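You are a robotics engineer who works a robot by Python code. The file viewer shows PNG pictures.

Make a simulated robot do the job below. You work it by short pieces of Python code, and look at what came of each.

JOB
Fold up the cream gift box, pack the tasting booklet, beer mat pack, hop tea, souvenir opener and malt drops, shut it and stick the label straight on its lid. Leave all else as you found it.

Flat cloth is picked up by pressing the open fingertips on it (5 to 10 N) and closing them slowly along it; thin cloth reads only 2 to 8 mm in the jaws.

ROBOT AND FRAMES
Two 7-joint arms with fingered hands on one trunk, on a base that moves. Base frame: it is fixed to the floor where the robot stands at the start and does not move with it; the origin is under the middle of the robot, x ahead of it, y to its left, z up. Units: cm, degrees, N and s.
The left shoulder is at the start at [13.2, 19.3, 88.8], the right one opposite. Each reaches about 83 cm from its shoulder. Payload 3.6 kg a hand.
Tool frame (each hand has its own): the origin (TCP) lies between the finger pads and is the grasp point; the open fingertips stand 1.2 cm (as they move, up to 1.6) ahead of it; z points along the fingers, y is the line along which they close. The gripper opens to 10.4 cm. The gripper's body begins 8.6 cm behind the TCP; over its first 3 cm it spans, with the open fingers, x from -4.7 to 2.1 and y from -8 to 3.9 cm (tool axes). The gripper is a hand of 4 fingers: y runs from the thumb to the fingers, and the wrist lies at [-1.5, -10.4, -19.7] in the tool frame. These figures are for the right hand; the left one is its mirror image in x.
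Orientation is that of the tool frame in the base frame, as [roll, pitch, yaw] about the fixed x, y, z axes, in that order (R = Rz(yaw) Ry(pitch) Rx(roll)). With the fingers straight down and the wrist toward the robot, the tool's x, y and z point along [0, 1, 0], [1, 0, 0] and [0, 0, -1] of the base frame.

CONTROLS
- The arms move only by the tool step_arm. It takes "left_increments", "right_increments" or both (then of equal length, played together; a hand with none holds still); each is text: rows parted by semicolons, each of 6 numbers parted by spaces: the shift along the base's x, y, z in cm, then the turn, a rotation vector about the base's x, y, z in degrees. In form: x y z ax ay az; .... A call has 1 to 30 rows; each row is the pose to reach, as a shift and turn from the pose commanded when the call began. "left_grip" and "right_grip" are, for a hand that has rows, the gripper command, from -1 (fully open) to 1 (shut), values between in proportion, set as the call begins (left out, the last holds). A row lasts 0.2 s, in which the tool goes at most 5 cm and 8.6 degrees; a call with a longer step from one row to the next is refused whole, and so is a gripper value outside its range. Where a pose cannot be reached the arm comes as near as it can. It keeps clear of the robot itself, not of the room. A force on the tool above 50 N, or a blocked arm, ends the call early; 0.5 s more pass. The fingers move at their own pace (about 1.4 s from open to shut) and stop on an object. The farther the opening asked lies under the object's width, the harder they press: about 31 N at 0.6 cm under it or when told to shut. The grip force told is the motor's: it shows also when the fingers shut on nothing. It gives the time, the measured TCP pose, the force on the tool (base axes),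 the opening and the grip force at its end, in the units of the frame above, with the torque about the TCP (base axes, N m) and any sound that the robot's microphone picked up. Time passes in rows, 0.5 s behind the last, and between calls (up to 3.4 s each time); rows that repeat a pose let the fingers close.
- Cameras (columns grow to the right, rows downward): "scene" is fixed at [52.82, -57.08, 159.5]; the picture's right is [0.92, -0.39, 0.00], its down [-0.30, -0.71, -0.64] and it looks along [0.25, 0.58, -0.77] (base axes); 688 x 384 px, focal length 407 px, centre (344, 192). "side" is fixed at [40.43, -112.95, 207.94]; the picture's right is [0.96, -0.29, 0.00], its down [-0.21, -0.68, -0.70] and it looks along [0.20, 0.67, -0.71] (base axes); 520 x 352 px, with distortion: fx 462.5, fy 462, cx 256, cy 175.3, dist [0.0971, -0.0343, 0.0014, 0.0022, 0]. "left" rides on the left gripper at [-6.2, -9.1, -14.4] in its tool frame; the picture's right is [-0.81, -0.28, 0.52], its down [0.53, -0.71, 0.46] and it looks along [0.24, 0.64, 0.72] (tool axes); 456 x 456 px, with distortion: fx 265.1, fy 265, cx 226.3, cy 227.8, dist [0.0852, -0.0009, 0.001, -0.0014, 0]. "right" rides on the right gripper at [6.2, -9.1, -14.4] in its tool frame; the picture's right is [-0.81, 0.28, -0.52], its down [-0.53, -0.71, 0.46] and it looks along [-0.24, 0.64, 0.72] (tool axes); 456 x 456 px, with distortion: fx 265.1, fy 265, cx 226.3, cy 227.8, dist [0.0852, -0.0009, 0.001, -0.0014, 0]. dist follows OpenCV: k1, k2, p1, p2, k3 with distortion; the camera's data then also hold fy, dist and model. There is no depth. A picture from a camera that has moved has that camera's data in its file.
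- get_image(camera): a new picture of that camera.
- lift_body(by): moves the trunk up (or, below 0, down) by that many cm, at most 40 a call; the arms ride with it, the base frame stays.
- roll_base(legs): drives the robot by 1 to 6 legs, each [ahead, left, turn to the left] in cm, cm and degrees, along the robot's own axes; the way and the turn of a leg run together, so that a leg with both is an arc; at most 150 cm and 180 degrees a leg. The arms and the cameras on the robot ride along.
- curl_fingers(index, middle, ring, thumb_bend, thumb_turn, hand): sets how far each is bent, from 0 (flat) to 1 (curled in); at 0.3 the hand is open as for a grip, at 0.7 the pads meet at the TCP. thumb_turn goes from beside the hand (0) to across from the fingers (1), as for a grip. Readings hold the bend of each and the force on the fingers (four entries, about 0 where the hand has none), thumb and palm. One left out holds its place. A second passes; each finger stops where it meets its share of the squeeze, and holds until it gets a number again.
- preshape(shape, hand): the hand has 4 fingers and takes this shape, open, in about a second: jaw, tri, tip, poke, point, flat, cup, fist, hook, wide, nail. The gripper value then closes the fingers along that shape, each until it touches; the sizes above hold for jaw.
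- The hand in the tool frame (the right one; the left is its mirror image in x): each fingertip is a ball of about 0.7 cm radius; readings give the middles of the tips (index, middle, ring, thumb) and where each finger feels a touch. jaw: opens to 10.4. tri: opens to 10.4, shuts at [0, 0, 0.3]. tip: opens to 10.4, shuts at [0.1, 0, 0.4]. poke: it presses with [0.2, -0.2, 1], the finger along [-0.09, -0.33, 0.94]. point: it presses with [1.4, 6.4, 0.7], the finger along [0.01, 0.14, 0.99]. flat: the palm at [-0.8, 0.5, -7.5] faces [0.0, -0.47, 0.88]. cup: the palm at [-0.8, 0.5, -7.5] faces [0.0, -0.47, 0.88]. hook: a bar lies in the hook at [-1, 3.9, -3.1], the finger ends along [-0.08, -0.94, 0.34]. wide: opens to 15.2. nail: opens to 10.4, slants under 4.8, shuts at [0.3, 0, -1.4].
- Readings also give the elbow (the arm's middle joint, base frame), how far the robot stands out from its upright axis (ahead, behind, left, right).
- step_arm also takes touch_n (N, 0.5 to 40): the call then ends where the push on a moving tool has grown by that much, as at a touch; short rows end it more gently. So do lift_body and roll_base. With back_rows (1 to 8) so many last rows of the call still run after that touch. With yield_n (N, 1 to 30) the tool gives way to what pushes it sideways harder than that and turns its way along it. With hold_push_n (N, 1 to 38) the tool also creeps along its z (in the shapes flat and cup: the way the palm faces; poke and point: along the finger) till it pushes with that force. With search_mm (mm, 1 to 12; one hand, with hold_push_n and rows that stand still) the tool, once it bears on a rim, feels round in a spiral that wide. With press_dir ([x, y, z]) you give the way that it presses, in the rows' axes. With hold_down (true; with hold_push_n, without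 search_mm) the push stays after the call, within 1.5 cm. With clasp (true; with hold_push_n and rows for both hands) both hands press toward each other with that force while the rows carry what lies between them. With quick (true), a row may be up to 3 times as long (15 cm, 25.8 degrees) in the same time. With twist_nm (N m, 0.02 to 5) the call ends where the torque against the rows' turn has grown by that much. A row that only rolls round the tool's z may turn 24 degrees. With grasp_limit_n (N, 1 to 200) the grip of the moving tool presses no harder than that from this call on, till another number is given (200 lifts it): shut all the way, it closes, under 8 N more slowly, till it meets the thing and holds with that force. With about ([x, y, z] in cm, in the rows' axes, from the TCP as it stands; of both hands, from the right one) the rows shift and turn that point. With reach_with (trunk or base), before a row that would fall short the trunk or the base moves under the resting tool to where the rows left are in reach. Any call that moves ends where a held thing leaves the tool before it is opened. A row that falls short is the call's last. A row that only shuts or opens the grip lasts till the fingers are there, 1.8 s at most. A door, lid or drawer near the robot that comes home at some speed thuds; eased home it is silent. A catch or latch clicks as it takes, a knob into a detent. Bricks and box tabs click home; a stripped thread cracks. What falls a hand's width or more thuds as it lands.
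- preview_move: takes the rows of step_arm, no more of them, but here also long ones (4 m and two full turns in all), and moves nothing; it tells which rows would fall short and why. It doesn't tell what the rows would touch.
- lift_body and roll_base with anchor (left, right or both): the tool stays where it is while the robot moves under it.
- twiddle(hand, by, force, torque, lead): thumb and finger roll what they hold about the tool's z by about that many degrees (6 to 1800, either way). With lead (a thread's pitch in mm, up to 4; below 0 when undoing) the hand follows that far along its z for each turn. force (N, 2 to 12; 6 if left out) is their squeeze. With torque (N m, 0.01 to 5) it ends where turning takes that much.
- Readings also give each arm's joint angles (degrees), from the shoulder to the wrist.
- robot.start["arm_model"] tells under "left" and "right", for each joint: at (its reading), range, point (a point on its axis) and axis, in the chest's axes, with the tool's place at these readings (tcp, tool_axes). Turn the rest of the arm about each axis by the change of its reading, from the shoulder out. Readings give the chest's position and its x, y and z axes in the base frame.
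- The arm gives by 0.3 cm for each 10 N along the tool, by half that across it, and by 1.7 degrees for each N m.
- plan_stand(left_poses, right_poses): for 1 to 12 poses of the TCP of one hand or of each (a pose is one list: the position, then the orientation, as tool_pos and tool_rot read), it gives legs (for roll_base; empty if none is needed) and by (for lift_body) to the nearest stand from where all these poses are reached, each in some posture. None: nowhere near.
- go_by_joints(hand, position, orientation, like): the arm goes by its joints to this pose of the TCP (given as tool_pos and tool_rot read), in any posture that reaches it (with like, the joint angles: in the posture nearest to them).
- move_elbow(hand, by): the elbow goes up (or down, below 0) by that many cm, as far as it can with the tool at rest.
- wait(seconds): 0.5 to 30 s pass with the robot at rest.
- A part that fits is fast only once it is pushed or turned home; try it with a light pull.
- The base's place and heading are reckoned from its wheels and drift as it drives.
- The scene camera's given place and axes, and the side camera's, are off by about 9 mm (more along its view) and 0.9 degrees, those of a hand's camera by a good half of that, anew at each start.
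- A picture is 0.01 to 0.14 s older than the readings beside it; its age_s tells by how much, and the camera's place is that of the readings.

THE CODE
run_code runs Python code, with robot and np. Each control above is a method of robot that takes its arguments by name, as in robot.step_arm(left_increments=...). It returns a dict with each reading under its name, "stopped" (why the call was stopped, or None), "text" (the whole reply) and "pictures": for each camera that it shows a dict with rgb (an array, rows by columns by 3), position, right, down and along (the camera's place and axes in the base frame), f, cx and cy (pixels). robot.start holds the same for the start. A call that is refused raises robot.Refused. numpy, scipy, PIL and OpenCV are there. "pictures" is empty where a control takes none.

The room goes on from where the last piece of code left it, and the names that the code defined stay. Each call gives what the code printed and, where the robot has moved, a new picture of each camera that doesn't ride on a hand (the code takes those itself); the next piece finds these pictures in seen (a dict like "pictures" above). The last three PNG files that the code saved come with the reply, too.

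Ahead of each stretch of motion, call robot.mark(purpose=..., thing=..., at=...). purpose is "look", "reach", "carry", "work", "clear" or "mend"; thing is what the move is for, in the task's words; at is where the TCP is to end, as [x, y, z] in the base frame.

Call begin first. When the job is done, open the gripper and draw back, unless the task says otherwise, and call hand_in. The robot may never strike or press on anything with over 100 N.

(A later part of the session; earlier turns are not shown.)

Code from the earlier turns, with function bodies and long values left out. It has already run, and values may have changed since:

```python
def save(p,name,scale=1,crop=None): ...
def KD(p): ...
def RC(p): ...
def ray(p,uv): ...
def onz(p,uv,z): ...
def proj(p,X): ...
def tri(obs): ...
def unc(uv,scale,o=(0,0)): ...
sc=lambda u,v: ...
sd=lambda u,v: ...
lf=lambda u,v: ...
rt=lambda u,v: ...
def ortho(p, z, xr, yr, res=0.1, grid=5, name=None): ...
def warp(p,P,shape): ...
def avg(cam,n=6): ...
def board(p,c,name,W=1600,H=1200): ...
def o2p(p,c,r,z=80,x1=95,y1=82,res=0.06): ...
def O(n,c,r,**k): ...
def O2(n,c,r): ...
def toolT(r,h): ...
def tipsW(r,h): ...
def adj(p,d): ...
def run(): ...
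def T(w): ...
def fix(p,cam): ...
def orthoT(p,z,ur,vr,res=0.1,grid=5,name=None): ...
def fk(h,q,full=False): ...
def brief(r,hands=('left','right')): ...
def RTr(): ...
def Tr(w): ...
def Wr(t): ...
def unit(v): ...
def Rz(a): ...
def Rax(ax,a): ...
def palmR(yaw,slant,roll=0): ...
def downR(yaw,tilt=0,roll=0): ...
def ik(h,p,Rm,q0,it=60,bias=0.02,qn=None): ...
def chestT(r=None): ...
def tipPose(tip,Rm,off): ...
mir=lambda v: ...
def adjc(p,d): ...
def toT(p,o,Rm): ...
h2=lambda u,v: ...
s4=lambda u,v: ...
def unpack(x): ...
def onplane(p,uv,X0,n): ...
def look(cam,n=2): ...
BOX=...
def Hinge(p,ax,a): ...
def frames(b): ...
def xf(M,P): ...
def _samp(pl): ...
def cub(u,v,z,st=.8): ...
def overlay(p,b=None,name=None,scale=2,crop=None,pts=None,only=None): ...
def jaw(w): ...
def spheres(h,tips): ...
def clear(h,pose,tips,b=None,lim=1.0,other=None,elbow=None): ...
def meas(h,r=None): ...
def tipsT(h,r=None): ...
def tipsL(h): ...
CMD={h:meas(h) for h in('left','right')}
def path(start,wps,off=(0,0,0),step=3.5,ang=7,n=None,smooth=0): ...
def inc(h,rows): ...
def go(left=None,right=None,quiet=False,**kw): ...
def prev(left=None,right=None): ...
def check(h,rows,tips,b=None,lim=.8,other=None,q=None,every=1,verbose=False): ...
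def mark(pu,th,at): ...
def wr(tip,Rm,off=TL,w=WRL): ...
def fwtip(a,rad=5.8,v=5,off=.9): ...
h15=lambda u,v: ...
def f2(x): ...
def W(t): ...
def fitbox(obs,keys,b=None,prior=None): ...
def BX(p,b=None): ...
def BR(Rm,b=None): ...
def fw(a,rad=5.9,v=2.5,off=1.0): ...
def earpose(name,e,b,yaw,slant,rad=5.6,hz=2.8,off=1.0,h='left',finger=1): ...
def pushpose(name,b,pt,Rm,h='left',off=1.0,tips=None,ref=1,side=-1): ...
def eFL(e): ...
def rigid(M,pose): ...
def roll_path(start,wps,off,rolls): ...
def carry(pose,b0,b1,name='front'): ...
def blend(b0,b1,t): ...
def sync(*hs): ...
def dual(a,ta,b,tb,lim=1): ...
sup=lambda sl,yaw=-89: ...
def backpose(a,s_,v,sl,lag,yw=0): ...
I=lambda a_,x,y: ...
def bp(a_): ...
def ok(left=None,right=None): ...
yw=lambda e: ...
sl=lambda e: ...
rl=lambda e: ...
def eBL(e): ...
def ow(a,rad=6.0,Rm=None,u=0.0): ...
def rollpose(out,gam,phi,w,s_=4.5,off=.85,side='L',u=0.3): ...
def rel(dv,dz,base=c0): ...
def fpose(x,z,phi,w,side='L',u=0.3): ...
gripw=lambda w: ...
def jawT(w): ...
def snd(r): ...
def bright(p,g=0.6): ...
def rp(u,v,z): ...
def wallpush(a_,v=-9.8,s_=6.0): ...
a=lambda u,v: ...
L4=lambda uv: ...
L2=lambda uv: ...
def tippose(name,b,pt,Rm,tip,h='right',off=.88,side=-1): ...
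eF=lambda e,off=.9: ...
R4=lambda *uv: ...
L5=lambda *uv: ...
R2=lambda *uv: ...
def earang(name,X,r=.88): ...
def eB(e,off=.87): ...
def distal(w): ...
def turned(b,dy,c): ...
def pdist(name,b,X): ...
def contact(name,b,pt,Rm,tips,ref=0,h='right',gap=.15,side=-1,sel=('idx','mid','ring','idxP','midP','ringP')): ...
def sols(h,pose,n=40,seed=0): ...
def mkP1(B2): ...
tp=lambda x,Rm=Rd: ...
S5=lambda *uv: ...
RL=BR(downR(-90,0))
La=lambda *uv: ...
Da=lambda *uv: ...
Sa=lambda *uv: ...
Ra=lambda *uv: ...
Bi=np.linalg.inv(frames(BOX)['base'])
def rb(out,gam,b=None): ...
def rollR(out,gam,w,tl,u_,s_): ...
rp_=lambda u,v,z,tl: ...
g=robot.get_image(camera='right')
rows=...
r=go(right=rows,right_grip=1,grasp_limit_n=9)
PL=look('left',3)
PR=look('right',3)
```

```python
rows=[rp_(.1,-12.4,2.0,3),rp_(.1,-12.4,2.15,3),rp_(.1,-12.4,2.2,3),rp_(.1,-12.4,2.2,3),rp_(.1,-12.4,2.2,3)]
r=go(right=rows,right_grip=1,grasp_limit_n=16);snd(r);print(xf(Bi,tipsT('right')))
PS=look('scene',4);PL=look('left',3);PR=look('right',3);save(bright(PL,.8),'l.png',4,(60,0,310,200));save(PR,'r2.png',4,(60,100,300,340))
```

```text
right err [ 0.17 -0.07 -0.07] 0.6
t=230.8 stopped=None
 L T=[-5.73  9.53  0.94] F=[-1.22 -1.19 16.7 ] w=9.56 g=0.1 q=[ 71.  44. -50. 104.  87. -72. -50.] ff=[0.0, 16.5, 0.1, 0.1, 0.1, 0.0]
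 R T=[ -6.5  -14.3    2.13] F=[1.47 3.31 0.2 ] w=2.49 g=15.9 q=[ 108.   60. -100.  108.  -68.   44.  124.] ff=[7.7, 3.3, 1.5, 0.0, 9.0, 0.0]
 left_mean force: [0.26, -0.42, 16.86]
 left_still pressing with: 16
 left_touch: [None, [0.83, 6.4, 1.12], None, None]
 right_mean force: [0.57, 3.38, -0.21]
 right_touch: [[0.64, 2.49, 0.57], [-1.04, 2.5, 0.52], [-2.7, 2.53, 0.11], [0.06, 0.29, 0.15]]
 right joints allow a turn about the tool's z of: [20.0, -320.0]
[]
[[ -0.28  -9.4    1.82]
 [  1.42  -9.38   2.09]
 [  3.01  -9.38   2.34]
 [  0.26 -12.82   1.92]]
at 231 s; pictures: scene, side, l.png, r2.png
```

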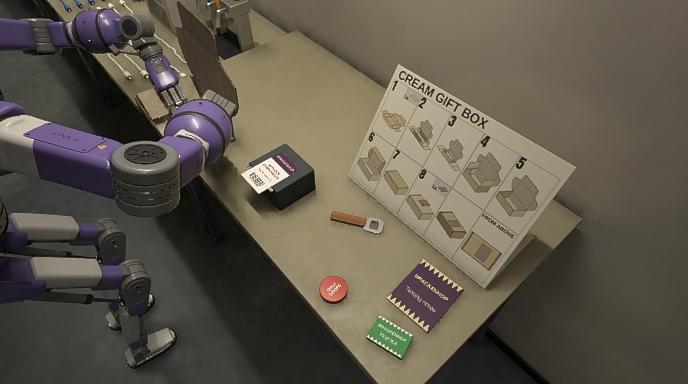

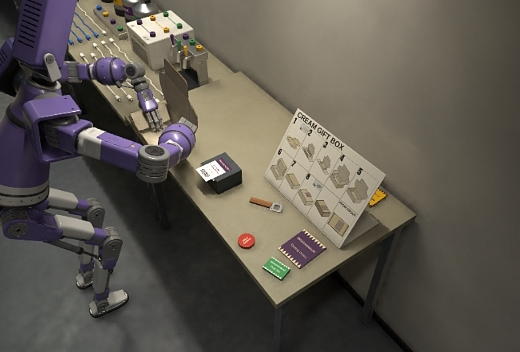

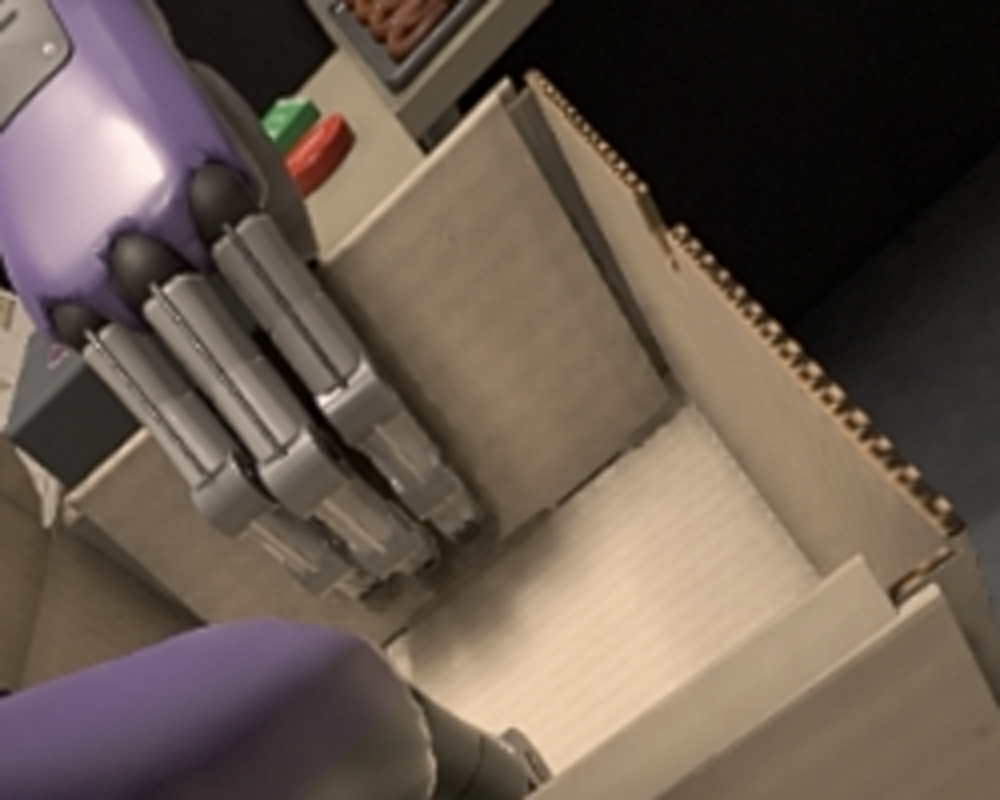

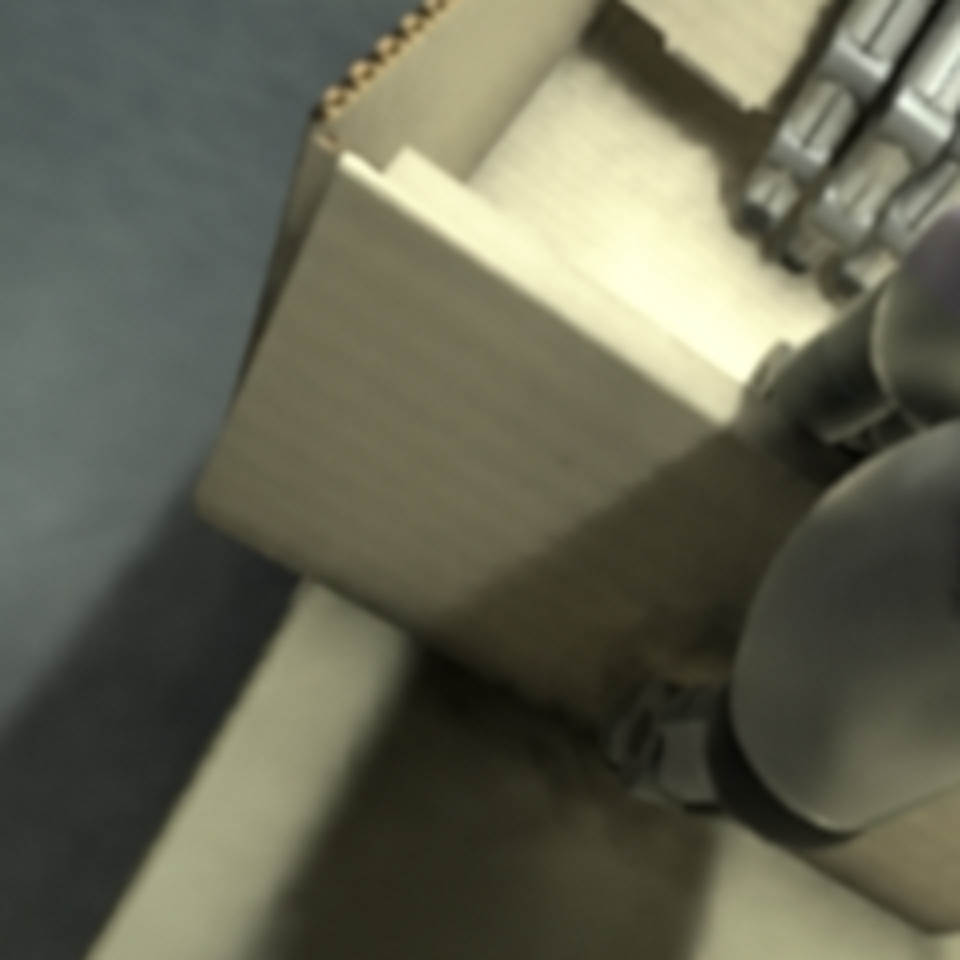

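```python
rows=[rp_(.1,-12.4,2.25,4),rp_(.1,-12.45,2.3,5),rp_(.1,-12.5,2.3,6),rp_(.1,-12.5,2.3,6),rp_(.1,-12.5,2.3,6),rp_(.1,-12.5,2.3,6)]
r=go(right=rows,right_grip=1,grasp_limit_n=28);snd(r);print(xf(Bi,tipsT('right')))
PS=look('scene',4);PL=look('left',3);PR=look('right',3);save(bright(PL,.8),'l.png',4,(60,0,310,200));save(PR,'r2.png',4,(60,100,300,340))
```

```text
right err [ 0.27 -0.17 -0.25] 0.3
t=235.5 stopped=None
 L T=[-5.71  9.4   1.  ] F=[ 0.4 -1.7 16.2] w=9.47 g=0.0 q=[ 71.  44. -50. 104.  87. -72. -50.] ff=[0.0, 16.2, 0.0, 0.0, 0.1, 0.0]
 R T=[ -6.41 -14.51   2.05] F=[-1.38 -1.03 -0.5 ] w=1.38 g=28.0 q=[107.  61. -98. 107. -64.  44. 119.] ff=[11.9, 4.5, 2.9, 0.0, 20.6, 0.0]
 left_mean force: [0.77, -2.18, 16.2]
 left_still pressing with: 16
 left_touch: [None, [0.67, 5.95, 1.06], None, None]
 right_mean force: [0.41, -0.94, -0.13]
 right_touch: [[0.66, 1.87, 0.33], [-1.08, 1.77, 0.2], [-2.68, 1.75, -0.13], [0.01, 0.87, 0.2]]
 right joints allow a turn about the tool's z of: [20.0, -320.0]
[]
[[ -0.25 -10.4    2.03]
 [  1.46 -10.34   1.92]
 [  3.09 -10.32   2.31]
 [  0.42 -12.24   1.96]]
at 236 s; pictures: scene, side, l.png, r2.png
```

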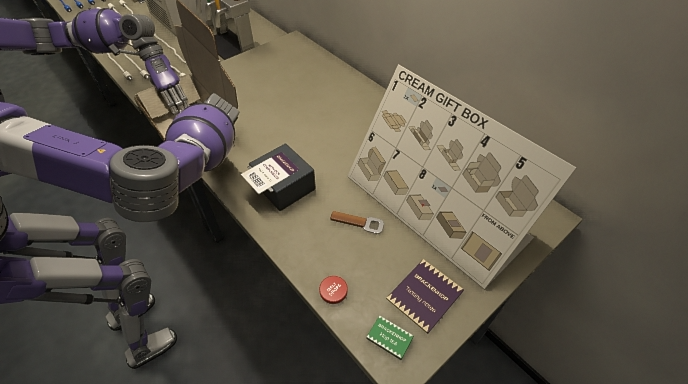

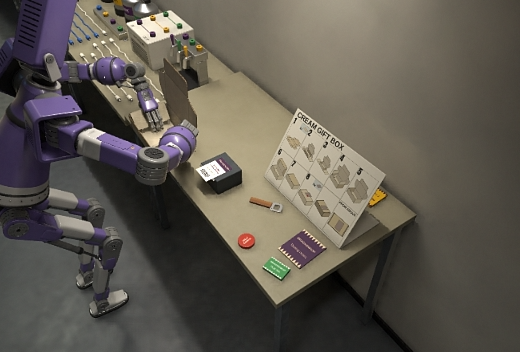

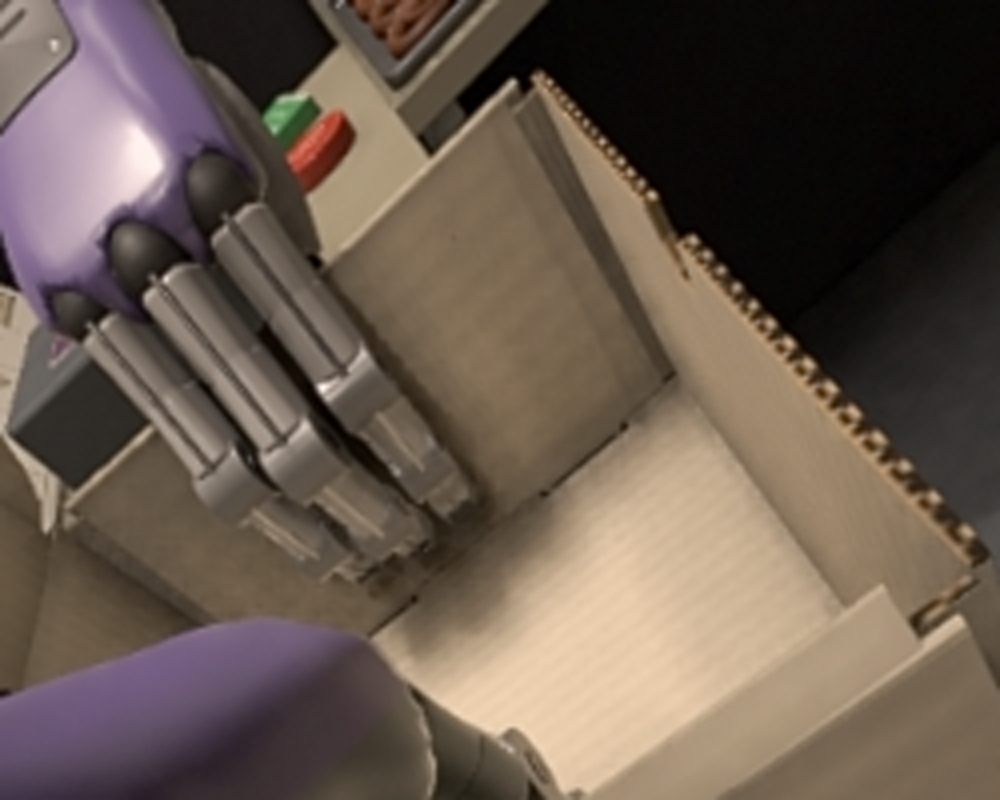

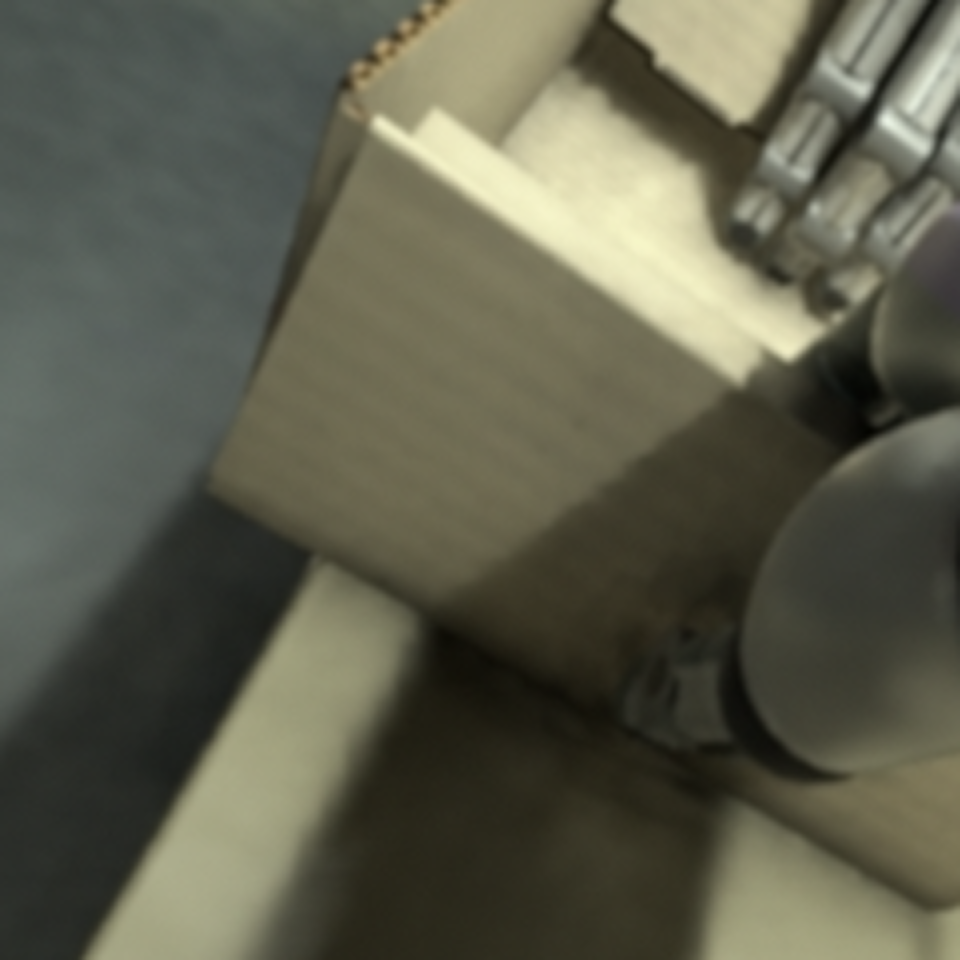

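```python
PL0=look('left',8);save(bright(PL0,.8),'l0.png',10,(140,70,250,170))
rows=[rp_(.1,-12.55,2.2,5),rp_(.1,-12.55,2.0,3),rp_(.1,-12.55,1.8,1),rp_(.1,-12.55,1.6,0),rp_(.1,-12.55,1.5,0),rp_(.1,-12.55,1.5,0)]
r=go(right=rows,right_grip=1,grasp_limit_n=8);snd(r);print(xf(Bi,tipsT('right')))
PS=look('scene',4);PL=look('left',8);PR=look('right',3);save(bright(PL,.8),'l.png',10,(140,70,250,170));save(PR,'r2.png',4,(60,100,300,340))
```

```text
right err [ 0.11 -0.05  0.35] 0.3
t=240.7 stopped=None
 L T=[-5.7   9.57  1.03] F=[ 0.02  3.04 17.6 ] w=9.51 g=0.2 q=[ 71.  44. -50. 104.  87. -72. -50.] ff=[0.0, 17.1, 0.0, 0.1, 0.0, 0.0]
 R T=[ -6.57 -14.43   1.85] F=[-0.31 -0.64  6.4 ] w=0.91 g=8.6 q=[ 110.   59. -101.  108.  -72.   45.  129.] ff=[3.3, 1.9, 0.5, 0.1, 6.7, 0.0]
 left_still pressing with: 16
 left_touch: [None, [0.69, 6.13, 1.21], None, None]
 right_touch: [[0.62, 1.56, 0.31], [-1.04, 1.51, 0.16], [-2.7, 1.71, -0.11], [0.07, 0.79, 0.32]]
 right joints allow a turn about the tool's z of: [20.0, -320.0]
 heard: click, click
['heard: click, click']
[[ -0.33 -10.5    1.58]
 [  1.34 -10.3    1.59]
 [  2.92 -10.33   1.95]
 [  0.17 -12.53   1.59]]
at 241 s; pictures: scene, side, l0.png, l.png, r2.png
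```

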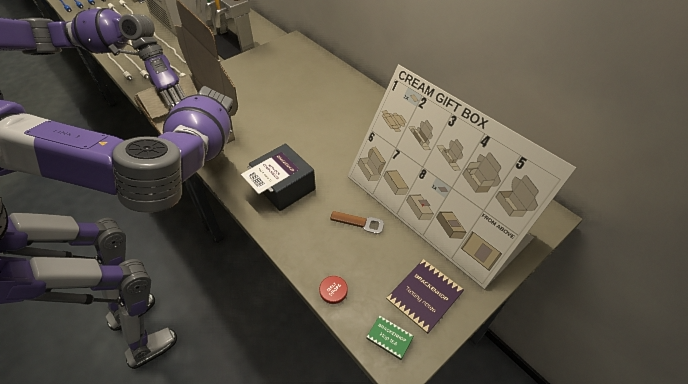

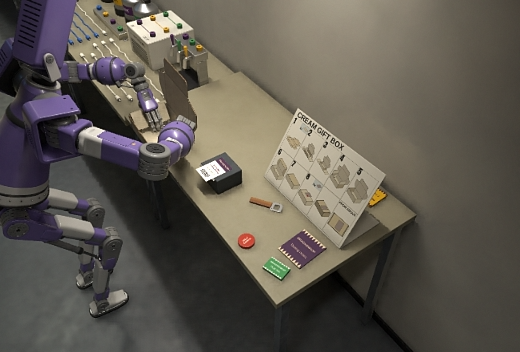

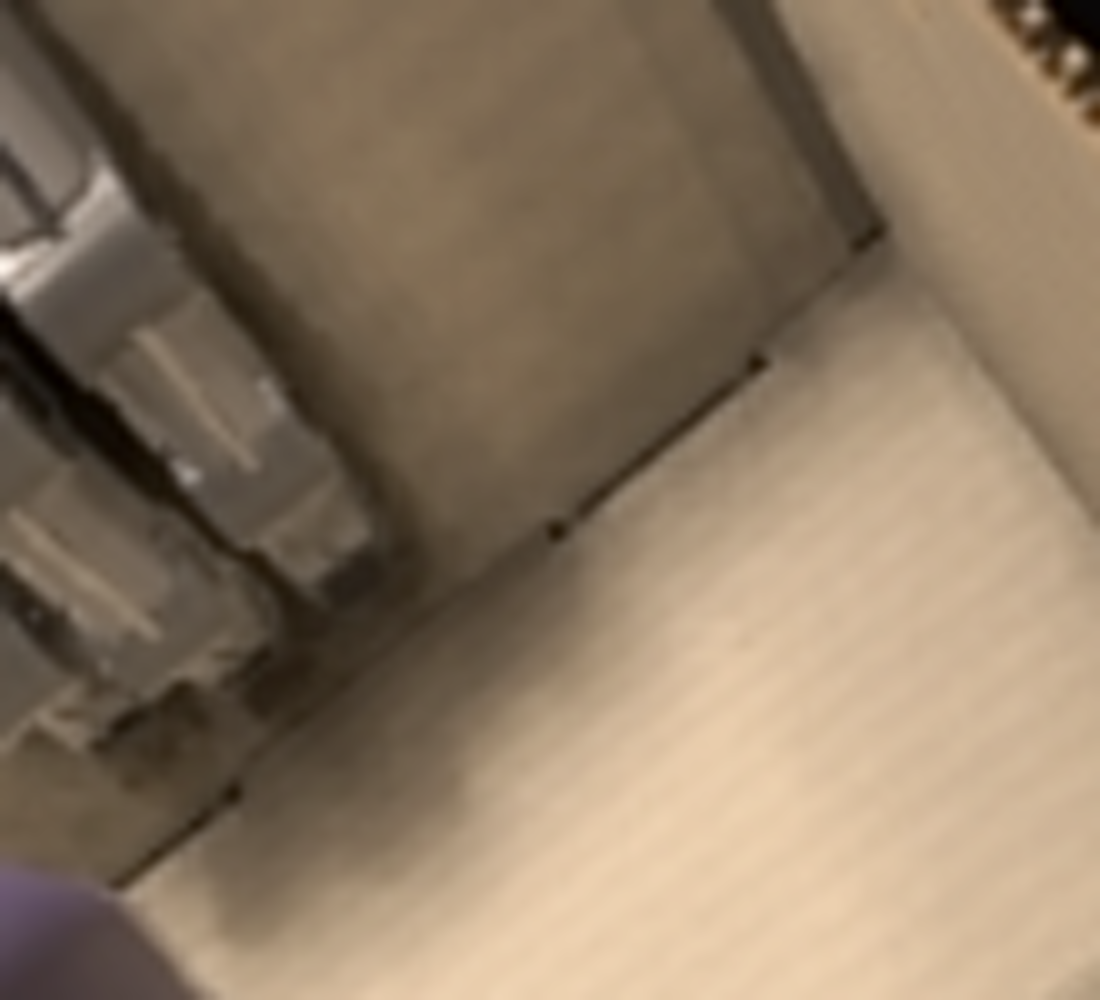

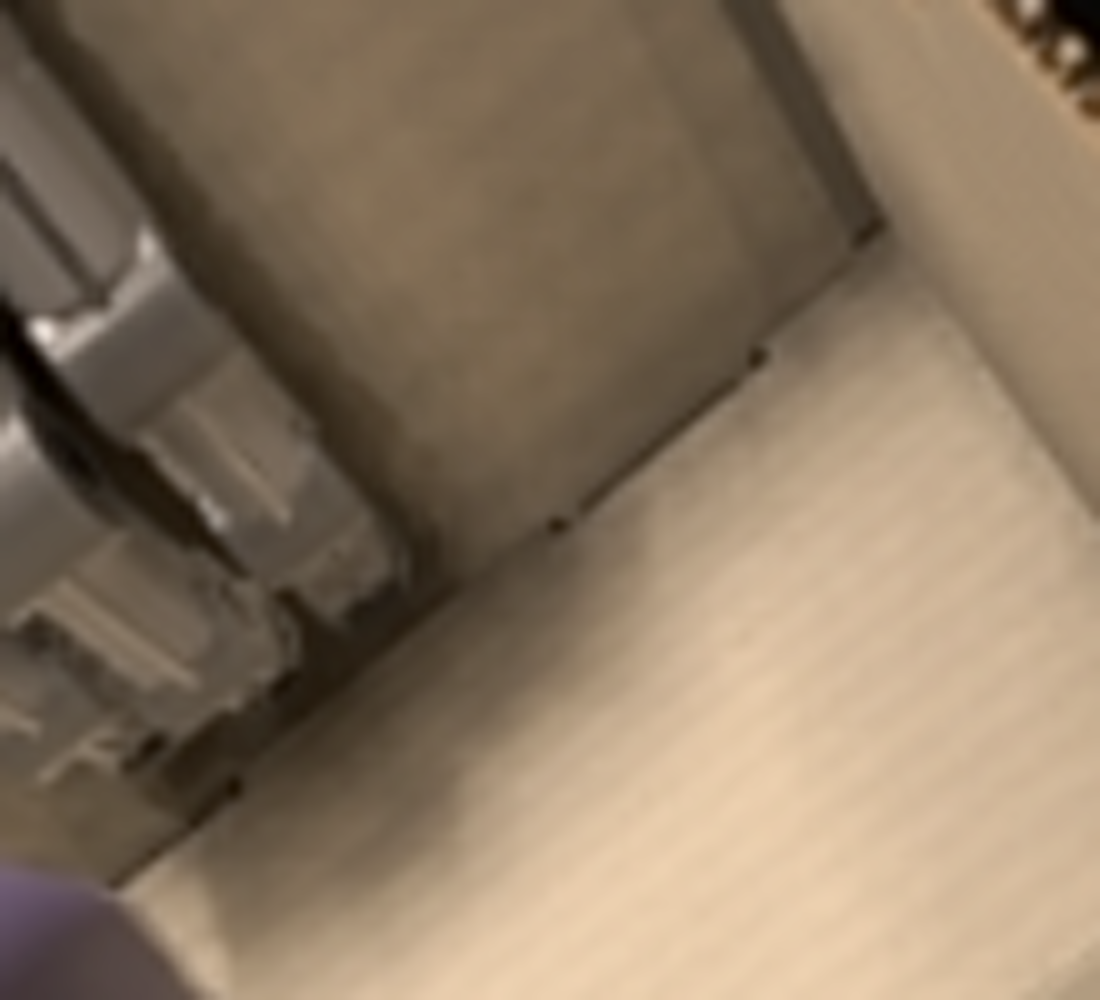

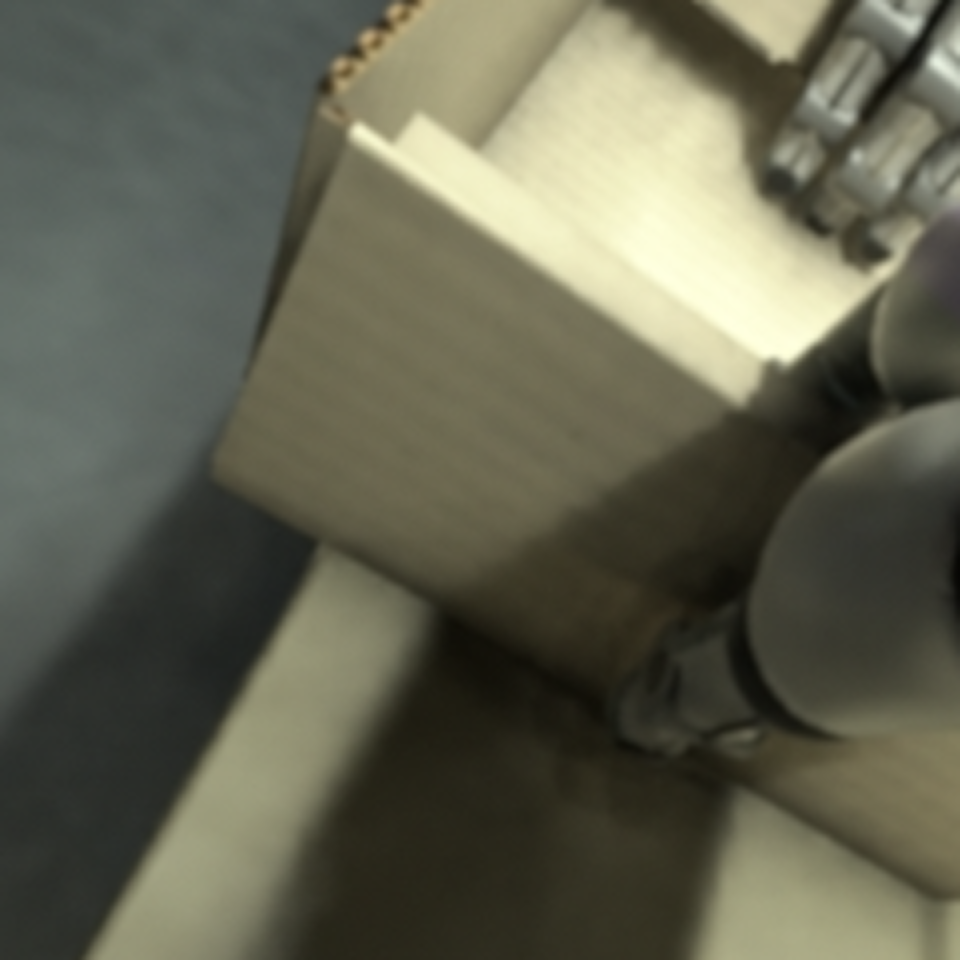

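```python
mark('clear','right wall of the gift box',BX([.1,-11.45,9.4]))
rows=[rp_(.1,-12.5,1.6,0),rp_(.1,-12.2,1.8,0),rp_(.1,-11.7,2.2,0),rp_(.1,-11.45,4,0),rp_(.1,-11.45,6.5,0),rp_(.1,-11.45,8.8,0),rp_(.1,-11.45,9.8,0)]
r=go(right=rows,right_grip=gripw(4.5));snd(r);print(xf(Bi,tipsT('right')))
PS=look('scene',4);PL=look('left',8);PR=look('right',3);save(bright(PL,.8),'l.png',10,(140,70,250,170));save(PR,'r2.png',2);save(bright(PL,.8),'l0.png',4,(60,0,310,200))
```

```text
right err [ 0.09 -0.07 -0.14] 0.2
t=244.0 stopped=None
 L T=[-5.67  9.56  0.98] F=[ 0.86  2.04 16.7 ] w=9.51 g=0.1 q=[ 71.  44. -50. 104.  87. -72. -50.] ff=[0.0, 16.4, 0.0, 0.1, 0.0, 0.1]
 R T=[ -6.52 -13.36   9.66] F=[-0.32 -0.    0.8 ] w=4.58 g=0.0 q=[120.  60. -98. 113. -68.  53. 136.]
 left_still pressing with: 16
 left_touch: [None, [0.72, 6.2, 1.13], None, None]
 right joints allow a turn about the tool's z of: [20.0, -330.0]
[]
[[ -0.51  -8.69   9.21]
 [  1.34  -8.58   9.23]
 [  2.92  -8.46   9.65]
 [  0.17 -14.52   9.33]]
at 245 s; pictures: scene, side, l.png, r2.png, l0.png
```

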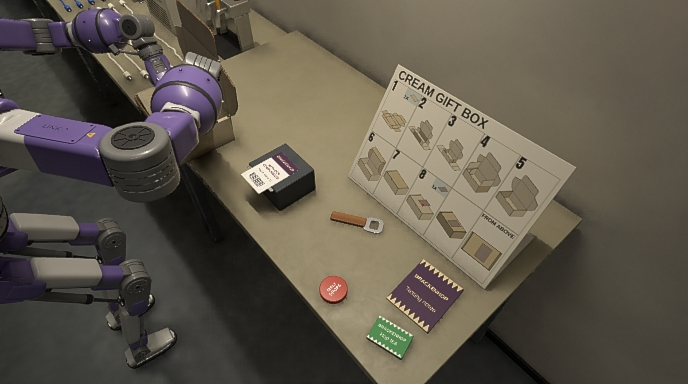

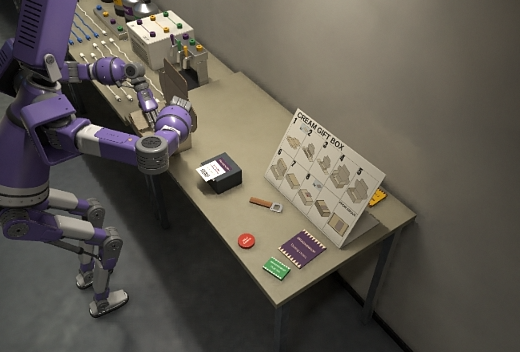

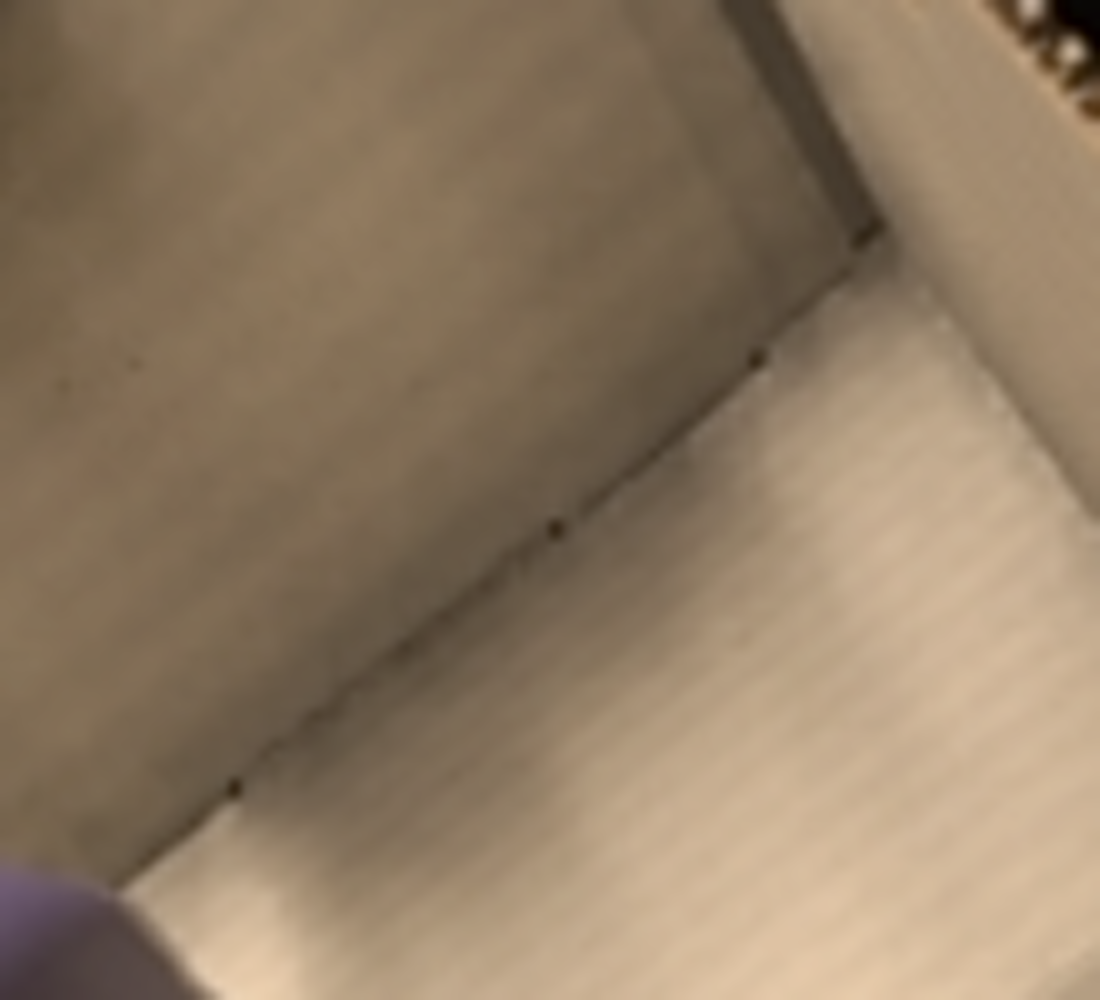

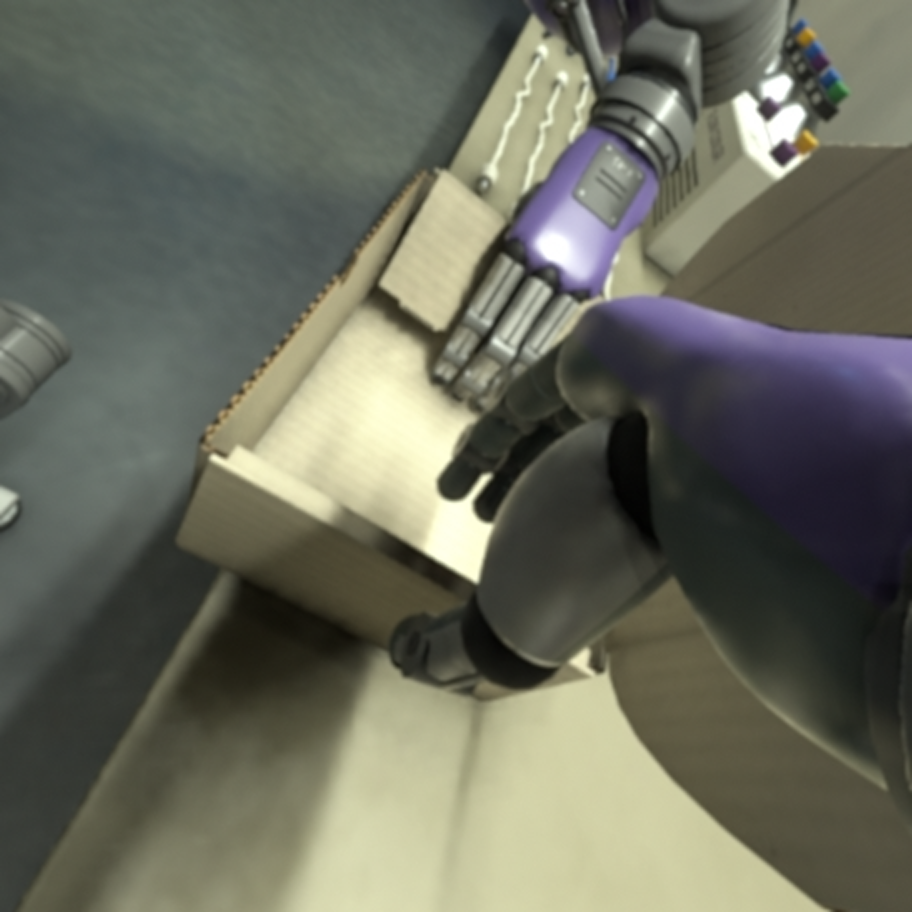

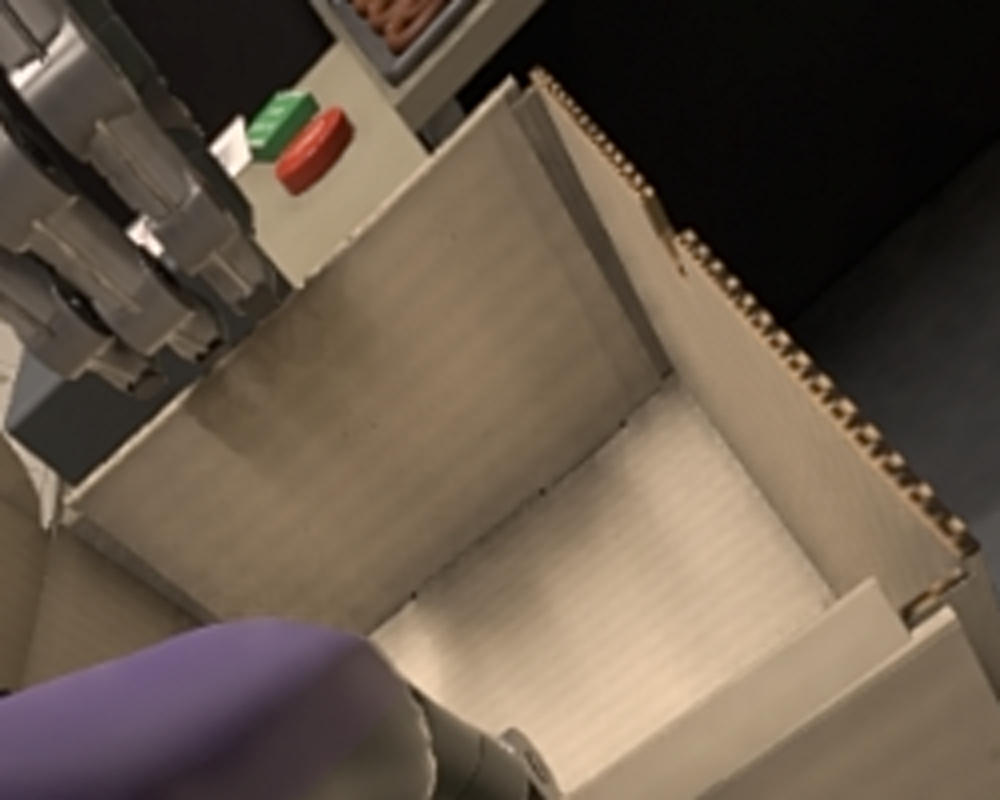

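```python
BOX.update(v=-1.65,outR=90,s1R=87,s2R=93,earFR=90,earBR=90);Bi=np.linalg.inv(frames(BOX)['base'])
CMD['left']=(np.array([-5.74,9.87,0.15]),RL);print(xf(Bi,CMD['left'][0]))
lp_=lambda u,v,z,tl:(BX([u,v,z]),BR(downR(-90,tl)))
rows=[lp_(-.3,11.5,1.3,0),lp_(-.3,11.8,2.1,2),lp_(-.3,12.1,2.3,3),lp_(-.3,12.3,2.3,4),lp_(-.3,12.5,2.3,5)]+[lp_(-.3,12.6,2.3,6)]*5
mark('work','left inner panel of the gift box',rows[-1][0])
r=go(left=rows[:2],quiet=True)
r=go(left=rows[2:],left_grip=1,grasp_limit_n=24);snd(r);print(xf(Bi,tipsT('left')))
PR=look('right',8);PL=look('left',3);save(bright(PR,.9),'r.png',8,(160,70,290,220));save(bright(PL,.8),'l.png',4,(140,60,380,300))
```

```text
[[-0.45 11.51  0.15]]
   left err [-0.08 -0.07 -0.08] 0.2
   left err [-0.2   0.03 -0.01] 0.3
t=247.8 stopped=None
 L T=[-5.72 10.97  2.29] F=[0.34 0.42 0.2 ] w=6.8 g=0.0 q=[ 70.  46. -47. 103.  93. -73. -54.] ff=[0.0, 0.0, 0.1, 0.0, 0.1, 0.0]
 R T=[ -6.47 -13.43   9.78] F=[-0.53 -0.67 -0.4 ] w=4.58 g=0.0 q=[120.  60. -99. 113. -68.  53. 136.] ff=[0.0, 0.0, 0.1, 0.0, 0.0, 0.0]
 left_mean force: [0.01, -0.1, -0.07]
 right_mean force: [0.06, -0.16, -0.04]
 left joints allow a turn about the tool's z of: [150.0, -120.0]
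[]
[[-1.08  7.43  2.43]
 [ 0.64  7.74  2.46]
 [ 2.19  8.13  2.8 ]
 [-0.49 15.58  1.66]]
at 248 s; pictures: scene, side, r.png, l.png
```

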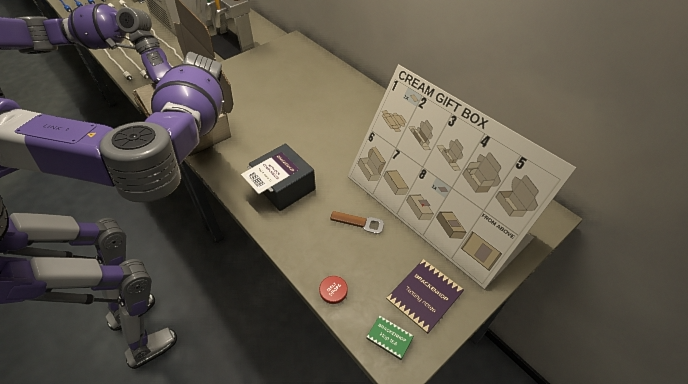

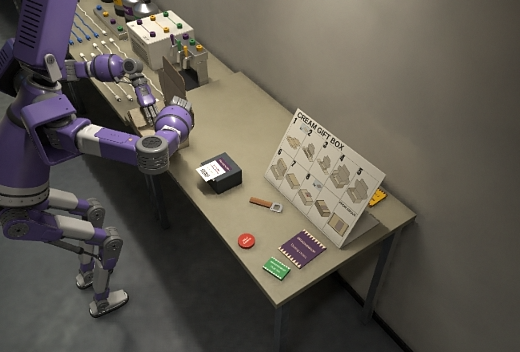

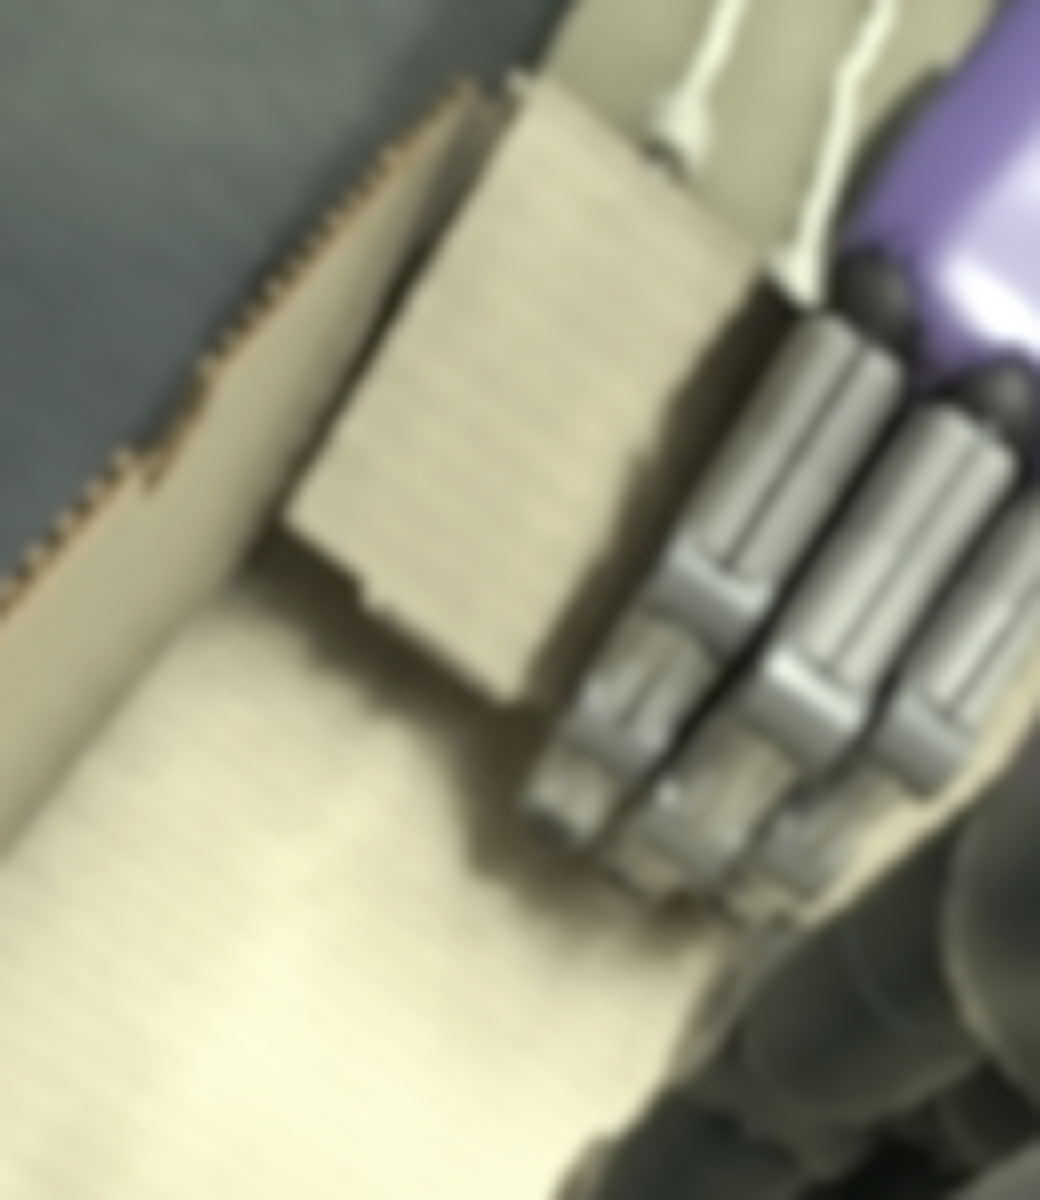

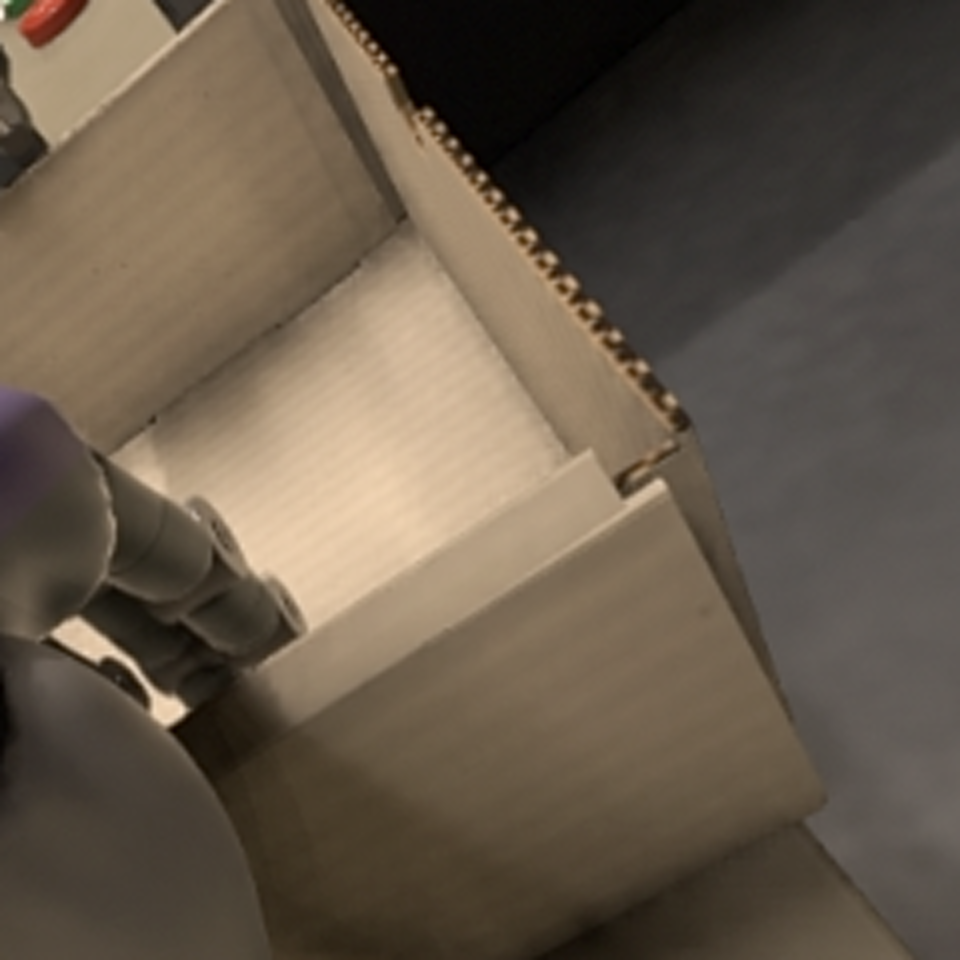

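```python
r=go(left=[lp_(-.3,12.6,2.3,6)],left_grip=1,grasp_limit_n=24);snd(r);print(xf(Bi,tipsT('left')))
PR=look('right',8);PL=look('left',3);save(bright(PR,.9),'r.png',8,(160,70,290,220));save(bright(PL,.8),'l.png',4,(140,60,380,300))
```

```text
left err [-0.2   0.03 -0.03] 0.4
t=250.1 stopped=None
 L T=[-5.72 10.97  2.27] F=[-0.37 -0.51  0.1 ] w=2.1 g=24.1 q=[ 70.  46. -47. 103.  93. -73. -54.] ff=[9.1, 4.8, 0.7, 0.0, 14.5, 0.1]
 R T=[ -6.47 -13.43   9.77] F=[0.35 0.1  0.3 ] w=4.58 g=0.1 q=[120.  60. -99. 113. -68.  53. 136.] ff=[0.0, 0.1, 0.1, 0.0, 0.0, 0.0]
 left_mean force: [-0.13, -0.22, 0.36]
 left_touch: [[-0.45, 1.56, 0.17], [1.2, 1.66, 0.33], [2.76, 1.89, -0.08], [-0.2, 0.55, -0.07]]
 right_mean force: [0.08, -0.04, 0.03]
 left joints allow a turn about the tool's z of: [150.0, -120.0]
[]
[[-1.17 10.72  2.19]
 [ 0.59 10.45  2.15]
 [ 2.26 10.09  2.49]
 [-0.63 12.56  2.51]]
at 250 s; pictures: scene, side, r.png, l.png
```

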